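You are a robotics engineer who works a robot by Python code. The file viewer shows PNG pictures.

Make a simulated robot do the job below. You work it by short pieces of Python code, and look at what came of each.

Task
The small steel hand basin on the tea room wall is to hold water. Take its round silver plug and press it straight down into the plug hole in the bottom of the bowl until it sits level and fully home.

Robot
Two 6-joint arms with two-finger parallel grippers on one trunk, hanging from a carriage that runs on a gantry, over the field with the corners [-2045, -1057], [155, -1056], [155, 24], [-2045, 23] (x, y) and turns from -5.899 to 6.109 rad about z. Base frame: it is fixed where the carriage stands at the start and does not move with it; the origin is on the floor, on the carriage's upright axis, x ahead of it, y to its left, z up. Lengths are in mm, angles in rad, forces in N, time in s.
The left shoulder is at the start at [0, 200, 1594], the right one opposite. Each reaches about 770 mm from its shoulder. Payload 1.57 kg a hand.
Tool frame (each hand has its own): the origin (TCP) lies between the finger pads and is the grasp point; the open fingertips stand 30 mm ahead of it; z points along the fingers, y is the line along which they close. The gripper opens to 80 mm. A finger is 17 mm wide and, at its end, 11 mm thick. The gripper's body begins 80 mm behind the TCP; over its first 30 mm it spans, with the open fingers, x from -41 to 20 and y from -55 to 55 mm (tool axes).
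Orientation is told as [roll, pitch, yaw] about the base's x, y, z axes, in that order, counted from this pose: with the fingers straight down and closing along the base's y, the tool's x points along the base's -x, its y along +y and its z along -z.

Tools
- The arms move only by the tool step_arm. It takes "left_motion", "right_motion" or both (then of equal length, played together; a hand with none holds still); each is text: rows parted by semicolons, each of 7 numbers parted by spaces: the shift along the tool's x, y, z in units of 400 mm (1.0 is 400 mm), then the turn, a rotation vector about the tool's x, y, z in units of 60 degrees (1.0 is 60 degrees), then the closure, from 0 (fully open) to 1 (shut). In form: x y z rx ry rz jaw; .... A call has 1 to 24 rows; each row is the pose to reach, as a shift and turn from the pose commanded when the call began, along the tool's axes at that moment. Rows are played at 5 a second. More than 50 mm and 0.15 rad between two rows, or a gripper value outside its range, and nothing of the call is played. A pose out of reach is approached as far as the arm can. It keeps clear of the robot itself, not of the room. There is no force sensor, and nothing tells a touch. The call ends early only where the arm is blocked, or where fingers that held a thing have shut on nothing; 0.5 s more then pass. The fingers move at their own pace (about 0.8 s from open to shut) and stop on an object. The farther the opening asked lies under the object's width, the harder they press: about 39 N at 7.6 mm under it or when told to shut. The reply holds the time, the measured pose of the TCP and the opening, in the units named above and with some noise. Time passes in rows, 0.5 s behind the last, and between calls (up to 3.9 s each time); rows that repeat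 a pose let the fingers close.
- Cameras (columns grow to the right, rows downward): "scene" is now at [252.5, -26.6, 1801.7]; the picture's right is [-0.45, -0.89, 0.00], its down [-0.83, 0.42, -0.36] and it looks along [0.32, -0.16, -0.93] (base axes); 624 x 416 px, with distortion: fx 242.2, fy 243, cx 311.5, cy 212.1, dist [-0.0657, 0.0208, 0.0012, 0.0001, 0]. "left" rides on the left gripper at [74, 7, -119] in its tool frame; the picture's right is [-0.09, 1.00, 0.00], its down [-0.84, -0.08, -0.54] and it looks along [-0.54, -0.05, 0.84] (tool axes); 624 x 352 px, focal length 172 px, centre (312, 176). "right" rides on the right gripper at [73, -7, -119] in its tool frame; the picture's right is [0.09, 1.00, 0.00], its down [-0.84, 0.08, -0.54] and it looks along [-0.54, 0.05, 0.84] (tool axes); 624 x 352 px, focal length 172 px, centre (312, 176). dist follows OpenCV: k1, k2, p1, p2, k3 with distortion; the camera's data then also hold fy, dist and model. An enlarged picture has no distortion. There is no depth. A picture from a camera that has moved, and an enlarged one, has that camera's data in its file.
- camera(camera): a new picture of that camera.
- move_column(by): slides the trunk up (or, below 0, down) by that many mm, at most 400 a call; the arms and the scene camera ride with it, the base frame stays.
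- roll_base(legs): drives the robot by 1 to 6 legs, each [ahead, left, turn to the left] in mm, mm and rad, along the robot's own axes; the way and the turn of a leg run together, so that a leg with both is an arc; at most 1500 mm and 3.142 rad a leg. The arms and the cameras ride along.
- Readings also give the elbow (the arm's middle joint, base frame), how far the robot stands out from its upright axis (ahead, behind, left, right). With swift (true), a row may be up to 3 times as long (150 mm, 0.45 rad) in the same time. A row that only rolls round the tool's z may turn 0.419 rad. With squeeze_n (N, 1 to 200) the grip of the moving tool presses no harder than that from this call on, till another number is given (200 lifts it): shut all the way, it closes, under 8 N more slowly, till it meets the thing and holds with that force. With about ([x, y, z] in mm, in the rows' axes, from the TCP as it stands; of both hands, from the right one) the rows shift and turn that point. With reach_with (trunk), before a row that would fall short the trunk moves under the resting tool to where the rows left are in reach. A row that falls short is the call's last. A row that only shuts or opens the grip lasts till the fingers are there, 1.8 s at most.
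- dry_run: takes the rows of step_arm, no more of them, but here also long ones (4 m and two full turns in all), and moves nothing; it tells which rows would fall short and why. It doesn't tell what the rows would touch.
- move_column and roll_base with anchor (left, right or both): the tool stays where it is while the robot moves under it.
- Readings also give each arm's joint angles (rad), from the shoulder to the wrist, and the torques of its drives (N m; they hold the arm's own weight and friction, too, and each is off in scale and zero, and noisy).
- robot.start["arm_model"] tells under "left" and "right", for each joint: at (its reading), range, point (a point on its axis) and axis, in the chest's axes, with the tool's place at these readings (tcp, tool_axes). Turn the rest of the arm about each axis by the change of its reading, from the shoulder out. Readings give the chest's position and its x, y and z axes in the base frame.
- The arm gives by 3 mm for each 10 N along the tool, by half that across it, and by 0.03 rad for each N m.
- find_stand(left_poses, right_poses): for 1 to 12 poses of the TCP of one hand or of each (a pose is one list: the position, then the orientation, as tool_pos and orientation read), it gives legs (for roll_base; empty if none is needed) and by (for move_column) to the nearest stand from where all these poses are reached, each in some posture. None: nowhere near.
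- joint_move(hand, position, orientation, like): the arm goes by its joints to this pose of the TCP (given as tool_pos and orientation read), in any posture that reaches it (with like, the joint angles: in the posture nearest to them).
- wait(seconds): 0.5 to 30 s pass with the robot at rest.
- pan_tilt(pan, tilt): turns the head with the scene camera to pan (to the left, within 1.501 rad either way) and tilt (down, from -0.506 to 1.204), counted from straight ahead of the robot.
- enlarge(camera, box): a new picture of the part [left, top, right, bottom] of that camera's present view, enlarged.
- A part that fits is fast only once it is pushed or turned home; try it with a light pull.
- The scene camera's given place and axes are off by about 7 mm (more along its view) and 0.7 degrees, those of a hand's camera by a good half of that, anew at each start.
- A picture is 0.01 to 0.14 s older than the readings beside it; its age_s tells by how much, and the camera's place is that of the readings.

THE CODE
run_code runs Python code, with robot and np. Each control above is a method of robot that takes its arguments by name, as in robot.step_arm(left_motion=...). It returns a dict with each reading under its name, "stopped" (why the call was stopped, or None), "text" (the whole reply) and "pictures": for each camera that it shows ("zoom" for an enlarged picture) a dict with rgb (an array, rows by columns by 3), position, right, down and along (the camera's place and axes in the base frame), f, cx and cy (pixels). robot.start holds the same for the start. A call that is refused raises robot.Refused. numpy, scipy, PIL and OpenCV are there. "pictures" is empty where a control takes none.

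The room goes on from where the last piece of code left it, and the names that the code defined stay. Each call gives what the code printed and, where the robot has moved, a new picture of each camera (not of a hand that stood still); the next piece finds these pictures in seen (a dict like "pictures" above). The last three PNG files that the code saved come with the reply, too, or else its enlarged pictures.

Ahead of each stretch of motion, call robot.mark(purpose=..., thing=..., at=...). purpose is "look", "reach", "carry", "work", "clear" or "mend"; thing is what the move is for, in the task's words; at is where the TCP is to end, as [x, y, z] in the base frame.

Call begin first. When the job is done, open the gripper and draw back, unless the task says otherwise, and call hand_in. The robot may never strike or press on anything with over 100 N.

Request:
begin()

```text
The code runs in /workdir/runs/start0.
t: 0.0
left_tool_pos: [321.3, 200.4, 999.5]
left_orientation: [0.001, -0.5, 0.0]
left_opening: 79.9
left_joint angles: [0.0, -0.129, 0.0, 1.442, 0.0, -0.813, 0.0]
left_joint torques: [-0.33, 3.26, -0.19, 4.35, 0.01, 0.5, 0.04]
left_elbow: [-8.9, 199.3, 1288.9]
right_tool_pos: [338.3, -408.3, 1001.1]
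right_orientation: [0.0, 0.0, 0.0]
right_opening: 80.1
right_joint angles: [0.553, 0.716, 0.0, 0.246, 0.0, -0.96, -0.553]
right_joint torques: [0.45, 10.82, -0.39, 2.17, 0.03, -0.1, -0.16]
right_elbow: [189.5, -315.8, 1384.4]
trunk travel left (down, up): [-594.0, 42.0]
robot x, y, heading: [-1.5, -3.8, 0.0]
stands out: [388.0, 94.0, 263.0, 463.0]
chest position: [1.5, 0.2, 1594.7]
chest axes: [[1.0, 0.0, 0.0], [0.0, 1.0, 0.0], [0.0, 0.0, 1.0]]
head pan, tilt: [-0.469, 1.201]
at 0 s; pictures: scene, right, left
```

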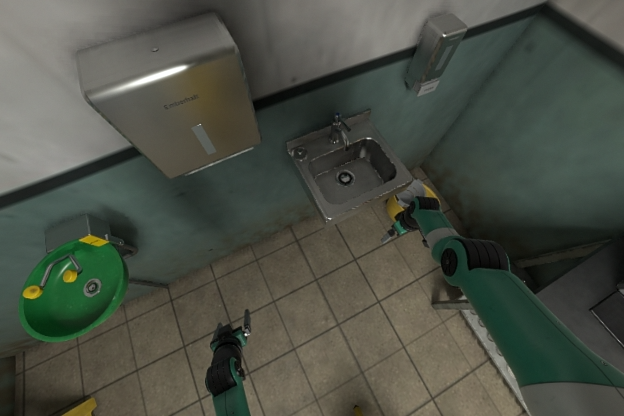

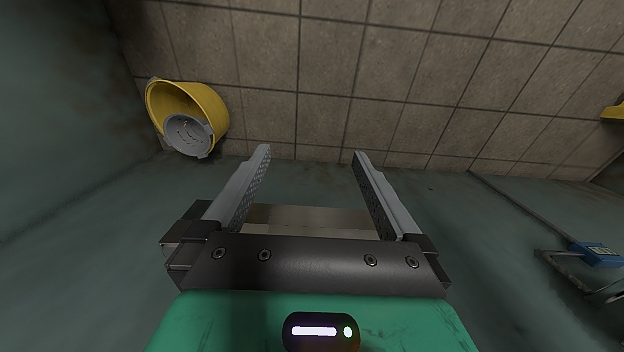

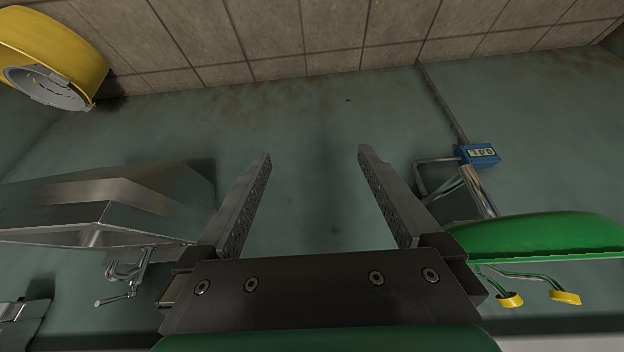

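```python
print({k:v for k,v in robot.start.items() if k not in('pictures','text')})
for k,p in robot.start['pictures'].items(): print(k,{a:b for a,b in p.items() if a!='rgb'})
r=robot.enlarge(camera='scene',box=[270,95,430,235]); z0=r['pictures']['zoom']; print({a:b for a,b in z0.items() if a!='rgb'}, z0['rgb'].shape)
r=robot.enlarge(camera='scene',box=[275,130,375,200]); z1=r['pictures']['zoom']; print({a:b for a,b in z1.items() if a!='rgb'}, z1['rgb'].shape)
```

```text
{'stopped': None, 't': 0.0, 'left_tool_pos': [321.3, 200.4, 999.5], 'left_orientation': [0.001, -0.5, 0.0], 'left_opening': 79.9, 'left_joint angles': [0.0, -0.129, 0.0, 1.442, 0.0, -0.813, 0.0], 'left_joint torques': [-0.33, 3.26, -0.19, 4.35, 0.01, 0.5, 0.04], 'left_elbow': [-8.9, 199.3, 1288.9], 'right_tool_pos': [338.3, -408.3, 1001.1], 'right_orientation': [0.0, 0.0, 0.0], 'right_opening': 80.1, 'right_joint angles': [0.553, 0.716, 0.0, 0.246, 0.0, -0.96, -0.553], 'right_joint torques': [0.45, 10.82, -0.39, 2.17, 0.03, -0.1, -0.16], 'right_elbow': [189.5, -315.8, 1384.4], 'trunk travel left (down, up)': [-594.0, 42.0], 'robot x, y, heading': [-1.5, -3.8, 0.0], 'stands out': [388.0, 94.0, 263.0, 463.0], 'chest position': [1.5, 0.2, 1594.7], 'chest axes': [[1.0, 0.0, 0.0], [0.0, 1.0, 0.0], [0.0, 0.0, 1.0]], 'head pan, tilt': [-0.469, 1.201], 'arm_model': {'left': {'at': [0.0, -0.12881, 0.0, 1.44129, 0.0, -0.81245, 0.0], 'range': [[-1.8675, 1.8675], [-1.15192, 2.16421], [0.0, 0.0], [0.03491, 2.56563], [-2.86234, 2.86234], [-0.95993, 2.00713], [-3.00197, 3.00197]], 'point': [[0.0, 199.6, 95.2], [0.0, 199.6, 0.0], [-11.7, 199.6, -90.1], [-5.8, 199.6, -304.7], [58.4, 199.6, -356.2], [213.0, 199.6, -397.0], [246.6, 199.6, -458.5]], 'axis': [[0.0, 0.0, 1.0], [0.0, -1.0, 0.0], [0.0, 0.0, 0.0], [0.0, -1.0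, 0.0], [-0.9668, 0.0, 0.2554], [0.0, -1.0, 0.0], [-0.4794, 0.0, 0.8776]], 'slides': [False, False, False, False, False, False, False], 'tcp': [320.9, 199.6, -594.5], 'tool_axes': [[-0.8776, 0.0001, -0.4794], [0.0001, 1.0, 0.0], [0.4794, 0.0, -0.8776]]}, 'right': {'at': [0.55292, 0.71471, 0.0, 0.24539, 0.0, -0.95993, -0.55292], 'range': [[-1.8675, 1.8675], [-1.15192, 2.16421], [0.0, 0.0], [0.03491, 2.56563], [-2.86234, 2.86234], [-0.95993, 2.00713], [-3.00197, 3.00197]], 'point': [[0.0, -199.6, 95.2], [0.0, -199.6, 0.0], [50.7, -230.9, -68.6], [190.4, -317.1, -206.8], [226.6, -339.4, -277.4], [338.0, -408.2, -369.0], [338.0, -408.2, -439.0]], 'axis': [[0.0, 0.0, -1.0], [-0.5252, -0.851, 0.0], [0.0, 0.0, 0.0], [-0.5252, -0.851, 0.0], [0.6972, -0.4303, -0.5734], [-0.5252, -0.851, 0.0], [0.0001, -0.0001, -1.0]], 'slides': [False, False, False, False, False, False, False], 'tcp': [338.0, -408.2, -594.0], 'tool_axes': [[-1.0, -0.0001, -0.0001], [-0.0001, 1.0, -0.0001], [0.0001, -0.0001, -1.0]]}}}
scene {'position': array([ 252.5,  -26.6, 1801.7]), 'right': array([-0.4518, -0.8921,  0.    ]), 'down': array([-0.8315,  0.4211, -0.3624]), 'along': array([ 0.3233, -0.1637, -0.932 ]), 'f': 242.2, 'cx': 311.5, 'cy': 212.1, 'fy': 243.0, 'dist': array([-0.0657,  0.0208,  0.0012,  0.0001,  0.    ]), 'model': 'radial', 'age_s': 0.118}
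right {'position': array([ 264.9, -415.6, 1118.9]), 'right': array([-0.0924,  0.9957, -0.0016]), 'down': array([0.8372, 0.0785, 0.5412]), 'along': array([ 0.539 ,  0.0486, -0.8409]), 'f': 171.8, 'cx': 312.0, 'cy': 176.0, 'age_s': 0.127}
left {'position': array([ 200.1,  206.6, 1069.2]), 'right': array([0.081 , 0.9957, 0.0442]), 'down': array([ 0.4754, -0.0776,  0.8763]), 'along': array([ 0.876 , -0.0499, -0.4797]), 'f': 171.8, 'cx': 312.0, 'cy': 176.0, 'age_s': 0.116}
{'position': array([ 252.5,  -26.6, 1801.7]), 'right': array([-0.4518, -0.8921,  0.    ]), 'down': array([-0.8315,  0.4211, -0.3624]), 'along': array([ 0.3233, -0.1637, -0.932 ]), 'f': 698.7, 'cx': 196.9, 'cy': 347.0, 'age_s': 0.118} (414, 624, 3)
{'position': array([ 252.5,  -26.6, 1801.7]), 'right': array([-0.4518, -0.8921,  0.    ]), 'down': array([-0.8315,  0.4211, -0.3624]), 'along': array([ 0.3233, -0.1637, -0.932 ]), 'f': 1414.5, 'cx': 231.7, 'cy': 484.4, 'age_s': 0.118} (414, 624, 3)
at 0 s; pictures: 002_zoom.png, 003_zoom.png
```

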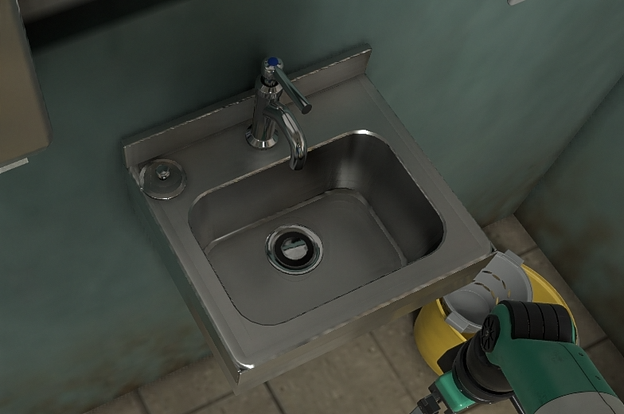

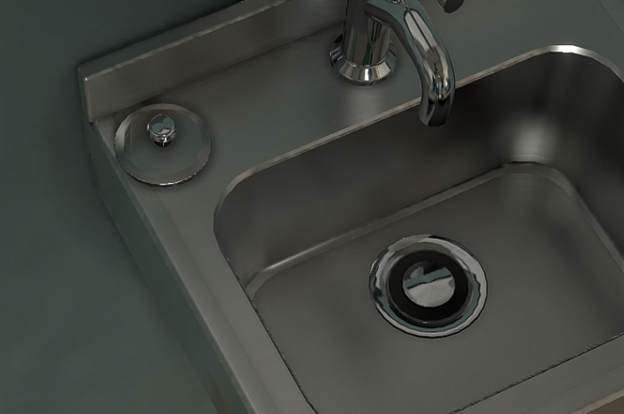

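```python
from PIL import Image
import cv2
def Z(cam,box):
    r=robot.enlarge(camera=cam,box=box); z=r['pictures']['zoom']; print({a:(np.round(b,4) if not isinstance(b,str) else b) for a,b in z.items() if a!='rgb'}, z['rgb'].shape); return z
z2=Z('scene',[280,139,322,167])
z3=Z('scene',[324,164,366,192])
z4=Z('left',[0,150,260,330])
def sv(z,name,s=2,g=1.0):
    a=z['rgb'] if isinstance(z,dict) else z
    a=(255*(a/255.)**g).astype(np.uint8)
    Image.fromarray(cv2.resize(a,None,fx=s,fy=s,interpolation=cv2.INTER_CUBIC)).save(name)
sv(z2,'a.png',1.5,.7);sv(z3,'b.png',1.5,.7);sv(z4,'c.png',2,.7)
```

```text
{'position': array([ 252.5,  -26.6, 1801.7]), 'right': array([-0.4518, -0.8921,  0.    ]), 'down': array([-0.8315,  0.4211, -0.3624]), 'along': array([ 0.3233, -0.1637, -0.932 ]), 'f': np.float64(3529.9), 'cx': np.float64(466.6), 'cy': np.float64(1070.4), 'age_s': np.float64(0.118)} (414, 624, 3)
{'position': array([ 252.5,  -26.6, 1801.7]), 'right': array([-0.4518, -0.8921,  0.    ]), 'down': array([-0.8315,  0.4211, -0.3624]), 'along': array([ 0.3233, -0.1637, -0.932 ]), 'f': np.float64(3551.5), 'cx': np.float64(-181.7), 'cy': np.float64(707.4), 'age_s': np.float64(0.118)} (414, 624, 3)
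{'position': array([ 200.1,  206.6, 1069.2]), 'right': array([0.081 , 0.9957, 0.0442]), 'down': array([ 0.4754, -0.0776,  0.8763]), 'along': array([ 0.876 , -0.0499, -0.4797]), 'f': np.float64(335.9), 'cx': np.float64(610.1), 'cy': np.float64(50.8), 'age_s': np.float64(0.116)} (352, 624, 3)
at 0 s; pictures: a.png, b.png, c.png
```

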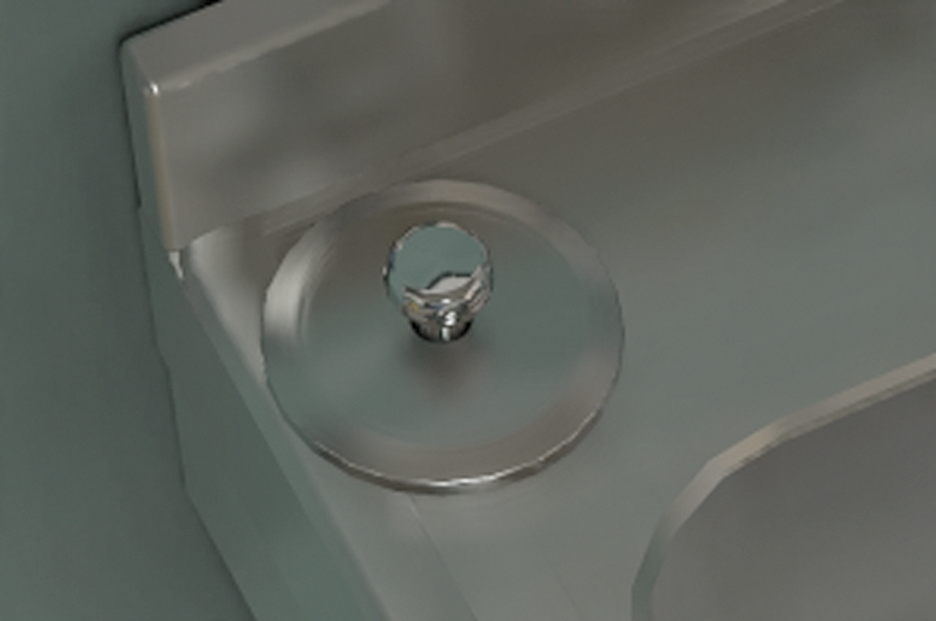

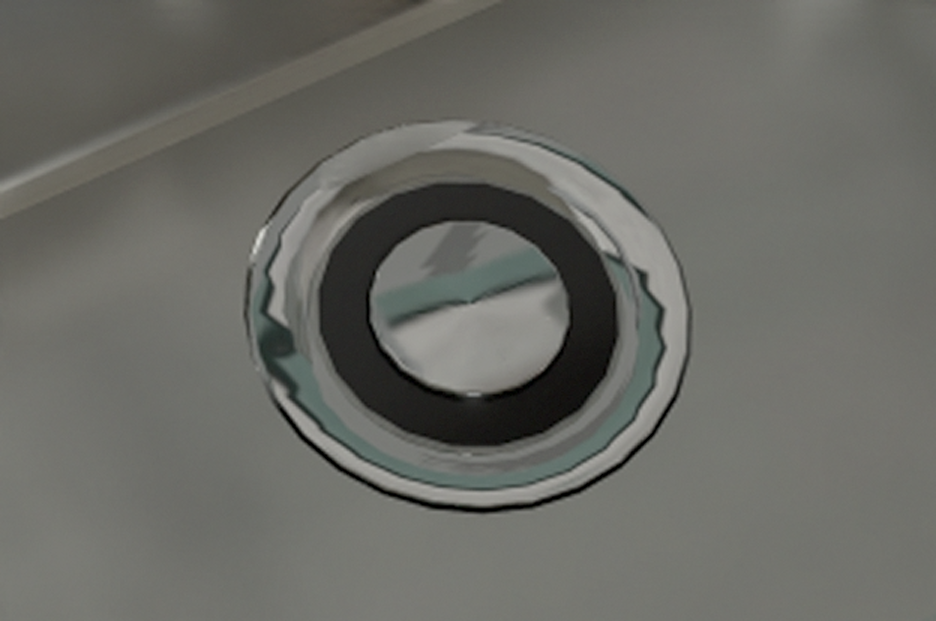

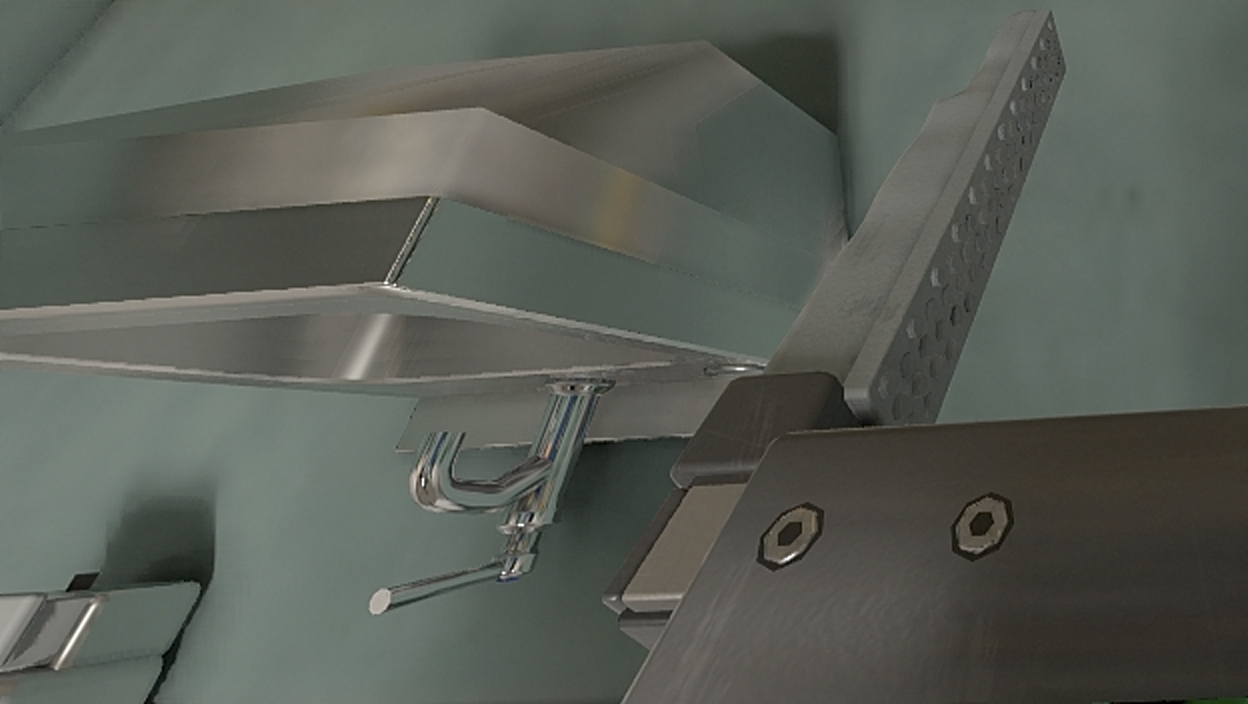

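```python
def ray(p,u,v):
    if 'dist' in p and p['dist'] is not None:
        K=np.array([[p['f'],0,p['cx']],[0,p['fy'],p['cy']],[0,0,1]])
        x,y=cv2.undistortPoints(np.array([[[u,v]]],float),K,np.array(p['dist']))[0,0]
    else: x,y=(u-p['cx'])/p['f'],(v-p['cy'])/p['f']
    d=x*np.array(p['right'])+y*np.array(p['down'])+np.array(p['along'])
    return np.array(p['position'],float),d/np.linalg.norm(d)
def tri(*rs):
    A=sum(np.eye(3)-np.outer(d,d) for o,d in rs); b=sum((np.eye(3)-np.outer(d,d))@o for o,d in rs)
    X=np.linalg.solve(A,b); return X.round(1),[round(float(np.linalg.norm(np.cross(X-o,d))),1) for o,d in rs]
def onz(p,u,v,z):
    o,d=ray(p,u,v); return o+d*(z-o[2])/d[2]
def proj(p,X):
    d=np.array(X,float)-p['position']; zz=d@p['along']; return np.stack([p['cx']+p['f']*(d@p['right'])/zz,p['cy']+p['f']*(d@p['down'])/zz],-1)
for n,a,b in [('corner',(388,287),(241,367)),('lever end',(379,602),(307,108)),('tap top',(512,577),(272,62)),('tap base',(580,383),(262,137)),('spout',(447,433),(297,166)),('plug',(735,370),(162,178)),('splash r',(398,450),(370,47))]:
    print(n,tri(ray(z4,a[0]/2,a[1]/2),ray(z0,*b)))
z5=Z('left',[150,220,220,270]); sv(z5,'a.png',2,.7)
z6=Z('scene',[60,0,290,190]); sv(z6,'b.png',1.5,.7)
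```

```text
corner (array([ 489.5, -209. ,  976. ]), [0.5, 0.5])
lever end (array([ 705.5, -402.8, 1121.8]), [1.8, 1.8])
tap top (array([ 789.9, -401.1, 1118. ]), [2.6, 2.6])
tap base (array([ 784.9, -399.5,  978.2]), [1.2, 1.2])
spout (array([ 696. , -398.6, 1020.8]), [2.3, 2.3])
plug (array([ 781.1, -246.7,  978.1]), [6.5, 6.5])
splash r (array([ 825.5, -595. , 1020.5]), [1.2, 1.2])
{'position': array([ 200.1,  206.6, 1069.2]), 'right': array([0.081 , 0.9957, 0.0442]), 'down': array([ 0.4754, -0.0776,  0.8763]), 'along': array([ 0.876 , -0.0499, -0.4797]), 'f': np.float64(1209.2), 'cx': np.float64(1206.1), 'cy': np.float64(-309.8), 'age_s': np.float64(0.116)} (352, 624, 3)
{'position': array([ 252.5,  -26.6, 1801.7]), 'right': array([-0.4518, -0.8921,  0.    ]), 'down': array([-0.8315,  0.4211, -0.3624]), 'along': array([ 0.3233, -0.1637, -0.932 ]), 'f': np.float64(498.4), 'cx': np.float64(607.3), 'cy': np.float64(459.2), 'age_s': np.float64(0.118)} (414, 624, 3)
at 0 s; pictures: a.png, b.png
```

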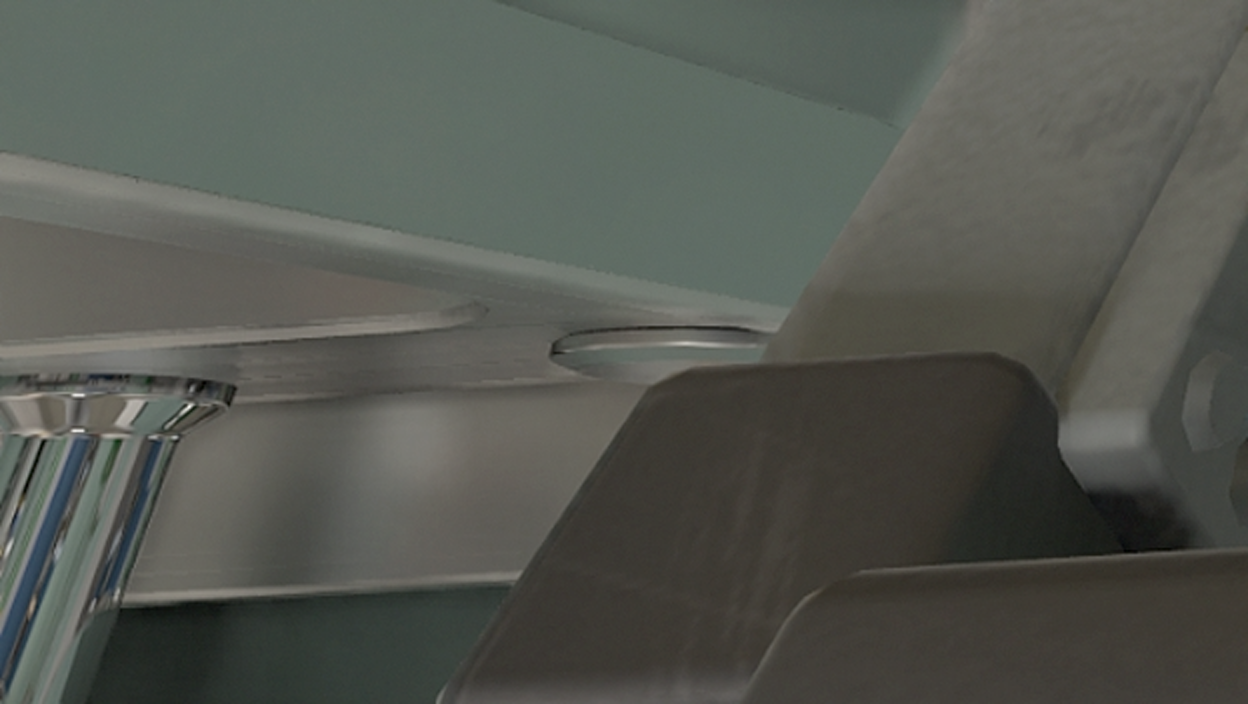

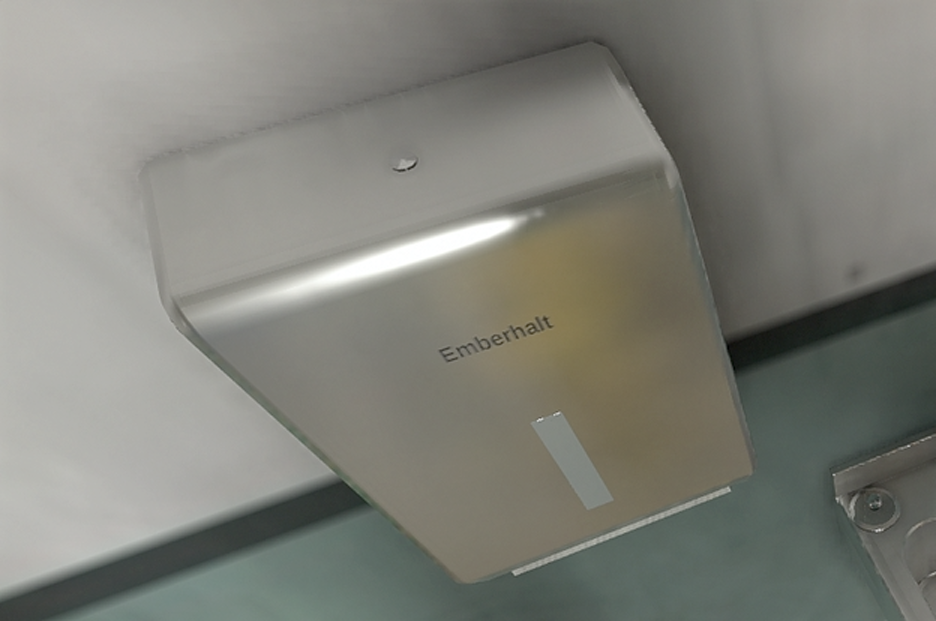

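```python
np.set_printoptions(precision=1,suppress=True)
for n,(u,v) in dict(FL=(241,367),FR=(496,251),BR=(366,76),BL=(130,168),bowlFL=(262,324),bowlF=(350,291),bowlF2=(420,259),bowlL=(210,262),bowlB=(250,177),bowlB2=(330,138),bowlR=(415,182)).items(): print(n,onz(z0,u,v,976))
for z in (975,980,985,990,1000,1010): print(z,'disc',onz(z2,443/1.5,333/1.5,z),np.linalg.norm(onz(z2,262/1.5,333/1.5,z)-onz(z2,624/1.5,333/1.5,z)),'knob',onz(z2,439/1.5,273/1.5,z),'neck',onz(z2,441/1.5,318/1.5,z))
for z in (900,880,860,840,820,800): print(z,'drain',onz(z3,468/1.5,314/1.5,z),[np.linalg.norm(onz(z3,a/1.5,314/1.5,z)-onz(z3,b/1.5,314/1.5,z)).round(1) for a,b in ((245,691),(319,617),(369,570))])
print('splash',onz(z2,152/1.5,88/1.5,1020),onz(z2,122/1.5,42/1.5,1020),onz(z2,175/1.5,250/1.5,976))
def onx(p,u,v,x):
    o,d=ray(p,u,v); return o+d*(x-o[0])/d[0]
print('disp',onx(z6,600/1.5,42/1.5,840),onx(z6,142/1.5,165/1.5,840))
for x in (700,720,740): print(onx(z6,675/1.5,165/1.5,x),onx(z6,752/1.5,475/1.5,x),onx(z6,465/1.5,583/1.5,x))
```

```text
FL [ 489.9 -208.8  976. ]
FR [ 481.  -591.4  976. ]
BR [ 812.2 -593.   976. ]
BL [ 822.8 -209.8  976. ]
bowlFL [ 529.4 -260.5  976. ]
bowlF [ 518.6 -385.9  976. ]
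bowlF2 [ 516.8 -493.9  976. ]
bowlL [ 639.3 -242.   976. ]
bowlB [ 733.2 -353.4  976. ]
bowlB2 [ 739.7 -487.4  976. ]
bowlR [ 621.9 -555.   976. ]
975 disc [ 785.8 -243.5  975. ] 66.89458015973652 knob [ 798.  -248.5  975. ] neck [ 789.  -244.6  975. ]
980 disc [ 782.6 -242.1  980. ] 66.48999215828654 knob [ 794.7 -247.2  980. ] neck [ 785.7 -243.2  980. ]
985 disc [ 779.4 -240.8  985. ] 66.08540415683657 knob [ 791.4 -245.9  985. ] neck [ 782.5 -241.9  985. ]
990 disc [ 776.2 -239.5  990. ] 65.68081615538651 knob [ 788.1 -244.5  990. ] neck [ 779.2 -240.6  990. ]
1000 disc [ 769.7 -236.9 1000. ] 64.87164015248665 knob [ 781.5 -241.8 1000. ] neck [ 772.7 -238.  1000. ]
1010 disc [ 763.2 -234.3 1010. ] 64.06246414958677 knob [ 774.9 -239.1 1010. ] neck [ 766.2 -235.3 1010. ]
900 drain [ 638.4 -381.4  900. ] [np.float64(85.7), np.float64(57.2), np.float64(38.6)]
880 drain [ 646.9 -389.3  880. ] [np.float64(87.6), np.float64(58.5), np.float64(39.5)]
860 drain [ 655.5 -397.2  860. ] [np.float64(89.5), np.float64(59.8), np.float64(40.3)]
840 drain [ 664.1 -405.1  840. ] [np.float64(91.4), np.float64(61.0), np.float64(41.2)]
820 drain [ 672.6 -412.9  820. ] [np.float64(93.3), np.float64(62.3), np.float64(42.0)]
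800 drain [ 681.2 -420.8  800. ] [np.float64(95.2), np.float64(63.6), np.float64(42.9)]
splash [ 826.8 -207.9 1020. ] [ 838.2 -207.3 1020. ] [ 824.1 -206.7  976. ]
disp [ 840.  -101.5 1506.4] [ 840.   170.1 1511. ]
[ 700.  -102.2 1512.3] [ 700.   -90.9 1237.6] [ 700.   167.9 1247. ]
[ 720.  -105.6 1499.4] [ 720.   -93.8 1212.4] [ 720.   176.6 1222.2]
[ 740.  -109.  1486.4] [ 740.   -96.7 1187.2] [ 740.   185.3 1197.4]
at 0 s; pictures: none, as the robot has not moved
```

```python
z7=Z('scene',[370,180,490,260]); sv(z7,'a.png',1.5,.6)
z8=Z('scene',[160,300,310,416]); sv(z8,'b.png',1.5,.6)
sv(robot.start['pictures']['scene'],'c.png',2,.6)
print(robot.find_stand(right_poses=[[782,-242,1060,0,-0.3,0],[782,-242,1012,0,-0.3,0],[658,-399,885,0,-0.3,0]]))
```

```text
{'position': array([ 252.5,  -26.6, 1801.7]), 'right': array([-0.5, -0.9,  0. ]), 'down': array([-0.8,  0.4, -0.4]), 'along': array([ 0.3, -0.2, -0.9]), 'f': np.float64(1202.6), 'cx': np.float64(-291.6), 'cy': np.float64(167.4), 'age_s': np.float64(0.118)} (414, 624, 3)
{'position': array([ 252.5,  -26.6, 1801.7]), 'right': array([-0.5, -0.9,  0. ]), 'down': array([-0.8,  0.4, -0.4]), 'along': array([ 0.3, -0.2, -0.9]), 'f': np.float64(804.3), 'cx': np.float64(578.5), 'cy': np.float64(-293.0), 'age_s': np.float64(0.118)} (414, 624, 3)
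{'stopped': None, 'text': 'legs: None\nby: None', 'legs': None, 'by': None, 'pictures': {}}
at 0 s; pictures: scene, a.png, b.png, c.png
```

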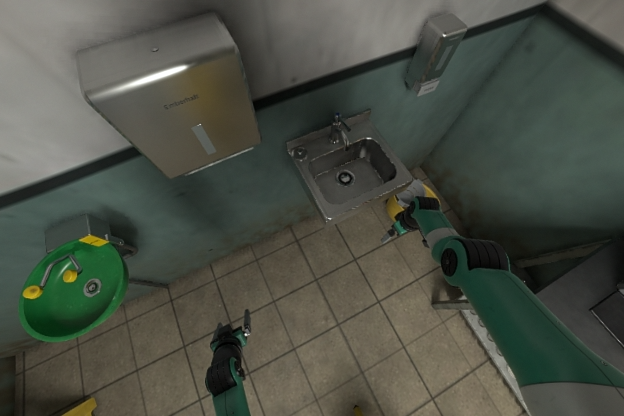

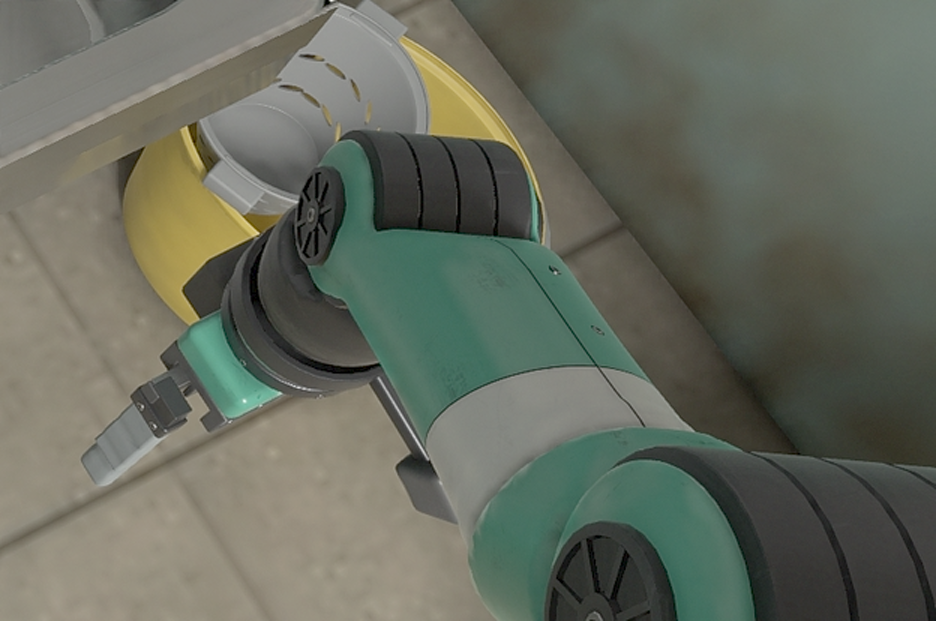

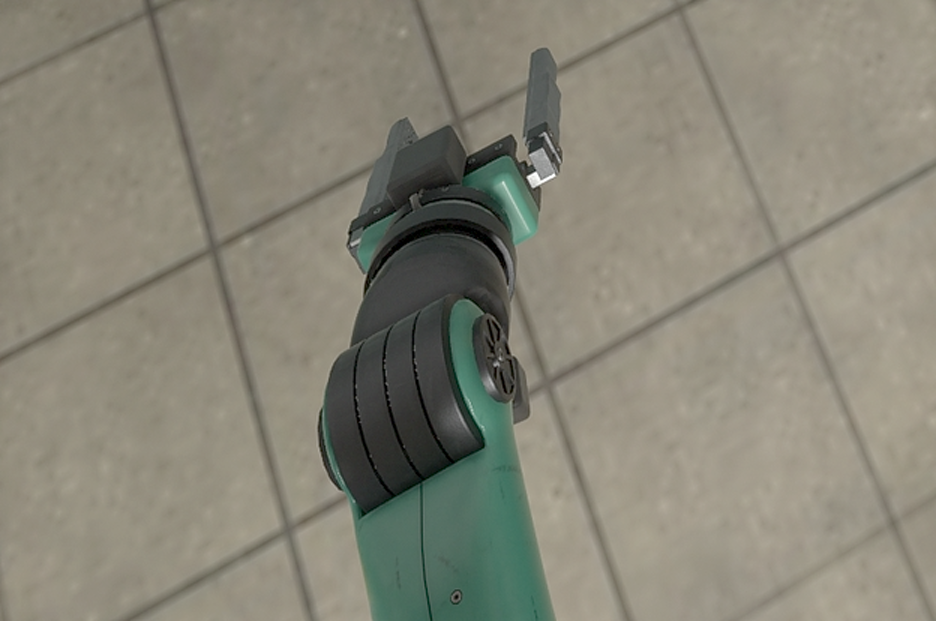

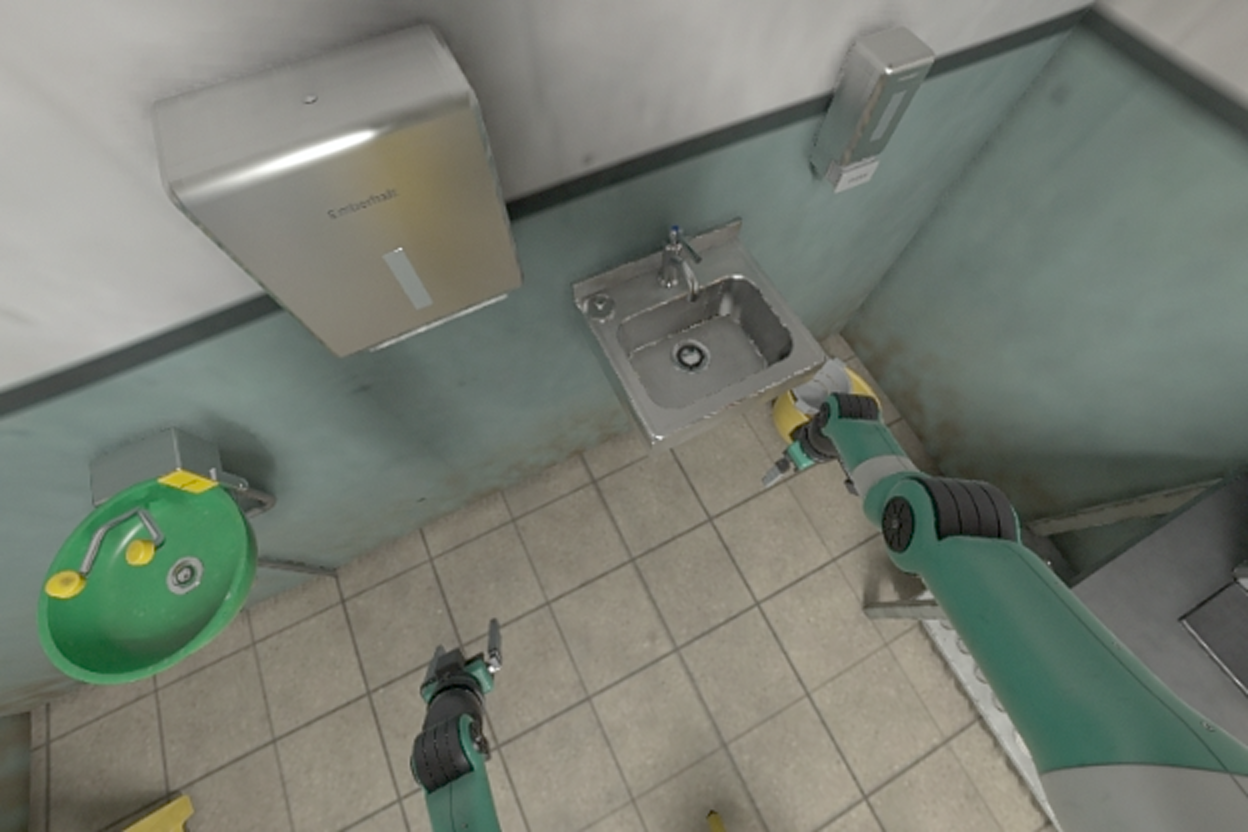

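```python
from scipy.spatial.transform import Rotation as Rot, Slerp
from scipy.optimize import least_squares
np.set_printoptions(precision=3,suppress=True,linewidth=160)
M=robot.start['arm_model']['right']; at=np.array(M['at']); rng=np.array(M['range']); idx=[0,1,3,4,5,6]
R0=np.diag([-1.,1,-1])
def ori(o): return Rot.from_euler('xyz',o).as_matrix()@R0
def fk(q6):
    q=np.zeros(7); q[idx]=q6; R=np.eye(3); t=np.zeros(3); pts=[]
    for i in idx:
        p=np.array(M['point'][i]); a=np.array(M['axis'][i]); a=a/np.linalg.norm(a)
        pts.append(R@p+t)
        Ri=Rot.from_rotvec(a*(q[i]-at[i])).as_matrix(); t=R@(p-Ri@p)+t; R=R@Ri
    return R@np.array(M['tcp'])+t, R@np.array(M['tool_axes']).T, pts
def Rz(h): return Rot.from_euler('z',h).as_matrix()
def ik(P,R,stand,q0=None):
    x,y,h,z=stand; Pc=Rz(h).T@(np.array(P)-[x,y,z]); Rc=Rz(h).T@R
    if q0 is None:
        w=Pc-225*Rc[:,2]; q0=np.array([-np.arctan2(w[1]+199.6,w[0]),.4,.7,0,-.8,0])
    def f(q):
        p,r,_=fk(q); return np.r_[p-Pc,200*Rot.from_matrix(Rc.T@r).as_rotvec()]
    s=least_squares(f,q0); q=s.x
    m=np.minimum(q-rng[idx,0],rng[idx,1]-q)
    return q,round(float(np.linalg.norm(s.fun)),1),round(float(m.min()),3)
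for th in (.35,.42):
  for h,y in ((.9,-60),(1.05,-80),(1.05,-130),(1.2,-130),(1.2,-180)):
    st=(150,y,h,1594.7); st2=(150,y,h,1510)
    print(th,h,y)
    for n,P,yw,s in (('grasp',[776,-241,1017],-.15,st),('lift',[765,-241,1045],-.15,st),('over',[640,-370,1035],-.55,st),('above',[650,-392,930],-.6,st2),('home',[653,-395,880],-.6,st2)):
        print('   ',n,*ik(P,ori([0,-th,yw]),s))
```

```text
0.35 0.9 -60
    grasp [ 1.015  0.626  0.452 -0.018 -0.729  0.046] 0.0 0.231
    lift [ 1.018  0.449  0.92  -0.013 -1.019  0.037] 0.0 -0.059
    over [ 1.398  0.133  1.355 -0.02  -1.139  0.057] 0.0 -0.179
    above [ 1.431  0.23   1.132 -0.028 -1.013  0.08 ] 0.0 -0.053
    home [ 1.434  0.388  0.636 -0.036 -0.674  0.09 ] 0.0 0.286
0.35 1.05 -80
    grasp [ 1.182  0.49   0.716 -0.008 -0.857  0.022] 0.0 0.103
    lift [ 1.186  0.374  1.045 -0.005 -1.069  0.015] 0.0 -0.109
    over [ 1.59   0.09   1.411 -0.004 -1.151  0.011] 0.0 -0.191
    above [ 1.621  0.184  1.198 -0.011 -1.032  0.033] 0.0 -0.072
    home [ 1.624  0.317  0.758 -0.013 -0.725  0.035] 0.0 0.235
0.35 1.05 -130
    grasp [ 1.05   0.47   0.754 -0.066 -0.878  0.183] 0.0 0.082
    lift [ 1.05   0.359  1.069 -0.058 -1.082  0.168] 0.0 -0.122
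    over [ 1.43   0.013  1.504 -0.063 -1.172  0.184] 0.0 -0.213
    above [ 1.475  0.095  1.316 -0.068 -1.067  0.198] 0.0 -0.107
    home [ 1.48   0.201  0.939 -0.081 -0.796  0.217] 0.0 0.164
0.35 1.2 -130
    grasp [ 1.275  0.404  0.869 -0.032 -0.924  0.091] 0.0 0.036
    lift [ 1.277  0.309  1.147 -0.028 -1.107  0.081] 0.0 -0.147
    over [ 1.691  0.012  1.505 -0.022 -1.168  0.064] 0.0 -0.208
    above [ 1.728  0.099  1.312 -0.028 -1.061  0.081] 0.0 -0.101
    home [ 1.732  0.206  0.932 -0.033 -0.789  0.087] 0.0 0.135
0.35 1.2 -180
    grasp [ 1.137  0.403  0.871 -0.09  -0.933  0.254] 0.0 0.027
    lift [ 1.135  0.308  1.149 -0.081 -1.116  0.238] 0.0 -0.156
    over [ 1.514 -0.054  1.579 -0.087 -1.185  0.255] 0.0 -0.225
    above [ 1.567  0.022  1.405 -0.09  -1.088  0.261] 0.0 -0.128
    home [ 1.573  0.115  1.059 -0.104 -0.835  0.284] 0.0 0.125
0.42 0.9 -60
    grasp [ 1.014  0.525  0.623 -0.022 -0.728  0.05 ] 0.0 0.232
    lift [ 1.017  0.389  0.994 -0.016 -0.963  0.04 ] 0.0 -0.003
    over [ 1.395  0.086  1.39  -0.026 -1.057  0.063] 0.0 -0.097
    above [ 1.428  0.181  1.175 -0.037 -0.937  0.088] 0.0 0.022
    home [ 1.431  0.327  0.71  -0.048 -0.618  0.102] 0.0 0.342
0.42 1.05 -80
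    grasp [ 1.182  0.423  0.808 -0.01  -0.811  0.024] 0.0 0.149
    lift [ 1.186  0.319  1.107 -0.007 -1.005  0.017] 0.0 -0.045
    over [ 1.589  0.044  1.442 -0.005 -1.066  0.013] 0.0 -0.106
    above [ 1.62   0.137  1.236 -0.015 -0.953  0.036] 0.0 0.007
    home [ 1.623  0.264  0.813 -0.018 -0.657  0.039] 0.0 0.245
0.42 1.05 -130
    grasp [ 1.044  0.406  0.838 -0.086 -0.83   0.2  ] 0.0 0.13
    lift [ 1.044  0.305  1.128 -0.074 -1.018  0.182] 0.0 -0.058
    over [ 1.421 -0.031  1.529 -0.082 -1.085  0.203] 0.0 -0.125
    above [ 1.466  0.051  1.345 -0.09  -0.984  0.218] 0.0 -0.024
    home [ 1.471  0.156  0.973 -0.11  -0.719  0.247] 0.0 0.241
0.42 1.2 -130
    grasp [ 1.271  0.346  0.937 -0.042 -0.865  0.099] 0.0 0.095
    lift [ 1.274  0.257  1.2   -0.036 -1.038  0.088] 0.0 -0.078
    over [ 1.688 -0.033  1.531 -0.029 -1.079  0.071] 0.0 -0.119
    above [ 1.725  0.054  1.342 -0.037 -0.977  0.09 ] 0.0 -0.017
    home [ 1.729  0.16   0.968 -0.045 -0.71   0.099] 0.0 0.139
0.42 1.2 -180
    grasp [ 1.128  0.346  0.937 -0.117 -0.876  0.278] 0.0 0.084
    lift [ 1.126  0.257  1.2   -0.105 -1.049  0.257] 0.0 -0.089
    over [ 1.5   -0.097  1.598 -0.114 -1.096  0.282] 0.0 -0.136
    above [ 1.553 -0.02   1.428 -0.118 -1.002  0.29 ] 0.0 -0.042
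    home [ 1.56   0.075  1.083 -0.142 -0.753  0.324] 0.0 0.207
at 0 s; pictures: none, as the robot has not moved
```

```python
def rows(P0,Rr0,poses):
    out=[]
    for P,R,j in poses:
        d=Rr0.T@(np.array(P)-P0)/400; rv=Rot.from_matrix(Rr0.T@R).as_rotvec()/(np.pi/3)
        out.append(' '.join('%.5f'%x for x in (*d,*rv,j)))
    return '; '.join(out)
def ease(n): 
    t=np.arange(1,n+1)/n; return .25*t+.75*(3*t*t-2*t**3)
def show(r):
    for k in ('stopped','t','right_tool_pos','right_orientation','right_opening','right_joint angles','right_joint torques','robot x, y, heading','chest position'): print(k,r.get(k))
ST=(150,-80,1.05,1594.7)
qA,e,m=ik([625,-245,1058],ori([0,-.66,-.21]),ST); print(qA,e,m)
qS=at[idx]; C0=np.array([0,0,1594.7])
ps=[]
for s in ease(15):
    p,R,_=fk(qS+(qA-qS)*s); ps.append((p+C0,R,.375*s))
p0,Rs,_=fk(qS); p0=p0+C0
for p,R,j in ps: print(p.round(0),end=' ')
print(max(np.linalg.norm(Rot.from_matrix(a[1].T@b[1]).as_rotvec()) for a,b in zip(ps,ps[1:])))
mo=rows(p0,Rs,ps); print(robot.dry_run(right_motion=mo)['text'])
th=1.05; V=lambda t:np.array([[np.sin(t),np.cos(t)-1],[1-np.cos(t),np.sin(t)]])/t
leg=np.linalg.solve(V(th),[150,-80]); print(leg)
for s in np.linspace(.1,1,10):
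    c=V(th*s)@leg*s; print(c.round(0),(Rz(th*s)@fk(qA)[0]+[*c,1594.7]).round(0),(Rz(th*s)@[321,200,0]+[*c,1000]).round(0))
```

```text
[ 1.268 -0.304  1.761  0.007 -0.797 -0.011] 0.0 0.163
[ 334. -415.  997.] [ 328. -425.  992.] [ 318. -438.  986.] [ 304. -453.  980.] [ 287. -467.  976.] [ 266. -480.  974.] [ 243. -491.  975.] [ 218. -499.  981.] [ 193. -504.  989.] [ 169. -506. 1000.] [ 147. -505. 1014.] [ 127. -503. 1027.] [ 111. -499. 1040.] [ 100. -496. 1051.] [  93. -494. 1058.] 0.12886278129715595
right hand would fall short: row 4, 5, 6, 7, 8, 9, 10, 11, 12, 13, 14, 15 (row 4: joint 3 at its end (1 is at the shoulder); short by 9.0 mm and 0.052 rad; another posture of the arm reaches the last pose; with reach_with the robot looks for a place from which the rows are in reach)
[  93.959 -151.261]
[ 10. -15.] [ 155. -496. 1058.] [ 308.  218. 1000.]
[ 22. -28.] [ 216. -492. 1058.] [ 294.  234. 1000.]
[ 35. -40.] [ 277. -481. 1058.] [ 278.  249. 1000.]
[ 49. -51.] [ 336. -464. 1058.] [ 261.  263. 1000.]
[ 64. -60.] [ 393. -441. 1058.] [ 242.  274. 1000.]
[ 80. -68.] [ 447. -412. 1058.] [ 222.  283. 1000.]
[ 97. -74.] [ 498. -378. 1058.] [ 201.  290. 1000.]
[115. -78.] [ 545. -338. 1058.] [ 180.  295. 1000.]
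[132. -80.] [ 587. -294. 1058.] [ 158.  298. 1000.]
[150. -80.] [ 625. -245. 1058.] [ 136.  298. 1000.]
at 0 s; pictures: scene
```

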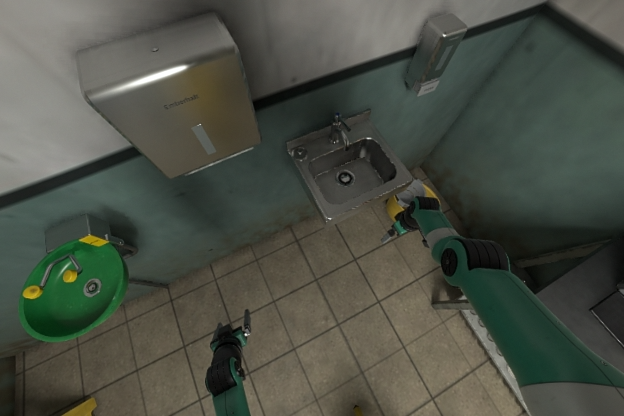

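```python
pA,RA,_=fk(qA); pA=pA+C0; oA=Rot.from_matrix(RA@R0).as_euler('xyz'); print(pA,oA)
robot.mark(purpose='reach',thing='round silver plug',at=[float(x) for x in pA])
like=np.zeros(7); like[idx]=qA
r=robot.joint_move(hand='right',position=[float(x) for x in pA],orientation=[float(x) for x in oA],like=[float(x) for x in like]); show(r)
```

```text
[  93.221 -494.125 1058.   ] [-0.   -0.66 -1.26]
stopped None
t 2.8
right_tool_pos [92.5, -494.0, 1056.0]
right_orientation [0.003, -0.66, -1.261]
right_opening 80.1
right_joint angles [1.267, -0.304, 0.0, 1.763, 0.007, -0.799, -0.009]
right_joint torques [0.22, 2.42, -0.52, 4.32, -0.04, 0.44, -0.11]
robot x, y, heading [-1.5, -3.8, 0.0]
chest position [1.5, 0.2, 1594.6]
at 3 s; pictures: scene, right
```

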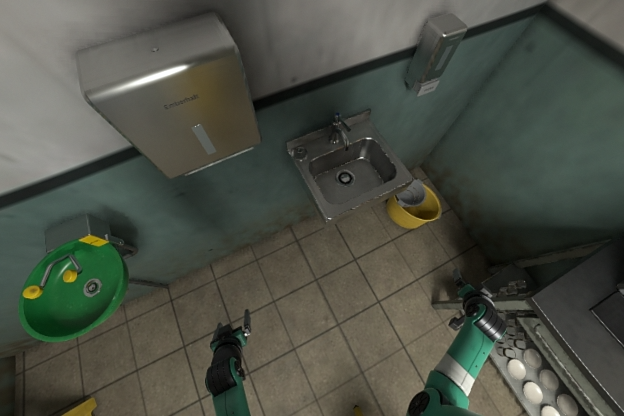

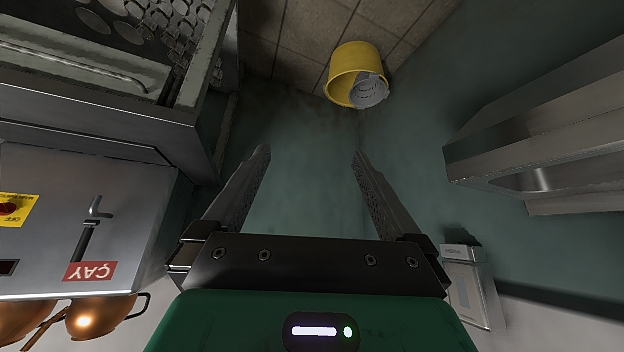

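```python
picA=dict(seen)
robot.mark(purpose='reach',thing='round silver plug',at=[625,-245,1058])
r=robot.roll_base(legs=[[94,-150,1.05]]); show(r)
```

```text
stopped None
t 6.0
right_tool_pos [622.1, -249.0, 1058.0]
right_orientation [0.001, -0.661, -0.217]
right_opening 80.1
right_joint angles [1.267, -0.304, 0.0, 1.763, 0.007, -0.799, -0.01]
right_joint torques [0.61, 1.52, -0.52, 4.0, 0.11, 0.55, -0.24]
robot x, y, heading [149.9, -83.2, 1.041]
chest position [148.6, -79.4, 1594.0]
at 6 s; pictures: scene, right, left
```

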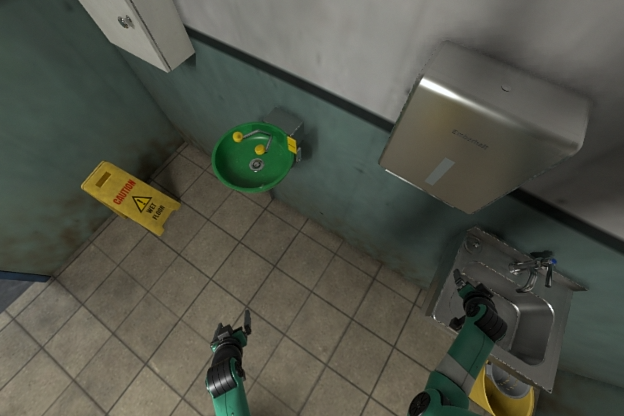

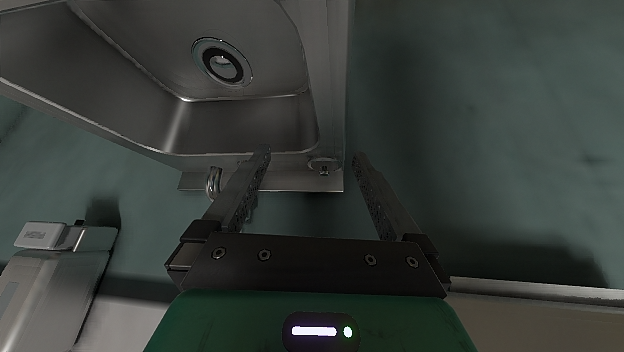

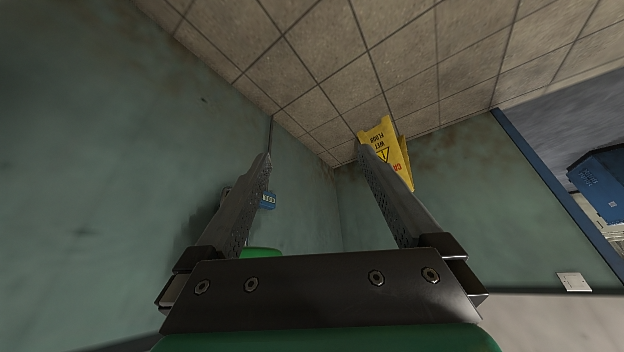

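```python
picB=dict(seen); rB=r
b1=Z('right',[292,148,356,184]); sv(b1,'a.png',2,.55)
b2=Z('right',[168,30,280,93]); sv(b2,'b.png',2,.55)
b3=Z('right',[240,125,384,206]); sv(b3,'c.png',2,.55)
b4=Z('scene',[452,222,500,254]); b5=Z('scene',[440,215,600,321]); b6=Z('right',[170,140,276,200])
```

```text
{'position': array([ 493.4, -226.5, 1107.3]), 'right': array([ 0.144,  0.988, -0.055]), 'down': array([0.338, 0.003, 0.941]), 'along': array([ 0.93 , -0.154, -0.333]), 'f': np.float64(1674.7), 'cx': np.float64(195.0), 'cy': np.float64(273.5), 'age_s': np.float64(0.11)} (352, 624, 3)
{'position': array([ 493.4, -226.5, 1107.3]), 'right': array([ 0.144,  0.988, -0.055]), 'down': array([0.338, 0.003, 0.941]), 'along': array([ 0.93 , -0.154, -0.333]), 'f': np.float64(957.0), 'cx': np.float64(802.3), 'cy': np.float64(813.9), 'age_s': np.float64(0.11)} (352, 624, 3)
{'position': array([ 493.4, -226.5, 1107.3]), 'right': array([ 0.144,  0.988, -0.055]), 'down': array([0.338, 0.003, 0.941]), 'along': array([ 0.93 , -0.154, -0.333]), 'f': np.float64(744.3), 'cx': np.float64(312.0), 'cy': np.float64(221.5), 'age_s': np.float64(0.11)} (352, 624, 3)
{'position': array([ 298.6,  124.8, 1801.6]), 'right': array([ 0.543, -0.84 ,  0.   ]), 'down': array([-0.782, -0.506, -0.362]), 'along': array([ 0.304,  0.197, -0.932]), 'f': np.float64(2913.4), 'cx': np.float64(-1724.7), 'cy': np.float64(-111.9), 'age_s': np.float64(0.101)} (414, 624, 3)
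{'position': array([ 298.6,  124.8, 1801.6]), 'right': array([ 0.543, -0.84 ,  0.   ]), 'down': array([-0.782, -0.506, -0.362]), 'along': array([ 0.304,  0.197, -0.932]), 'f': np.float64(871.5), 'cx': np.float64(-470.6), 'cy': np.float64(-2.3), 'age_s': np.float64(0.101)} (414, 624, 3)
{'position': array([ 493.4, -226.5, 1107.3]), 'right': array([ 0.144,  0.988, -0.055]), 'down': array([0.338, 0.003, 0.941]), 'along': array([ 0.93 , -0.154, -0.333]), 'f': np.float64(1007.7), 'cx': np.float64(834.1), 'cy': np.float64(211.2), 'age_s': np.float64(0.11)} (352, 624, 3)
at 6 s; pictures: a.png, b.png, c.png
```

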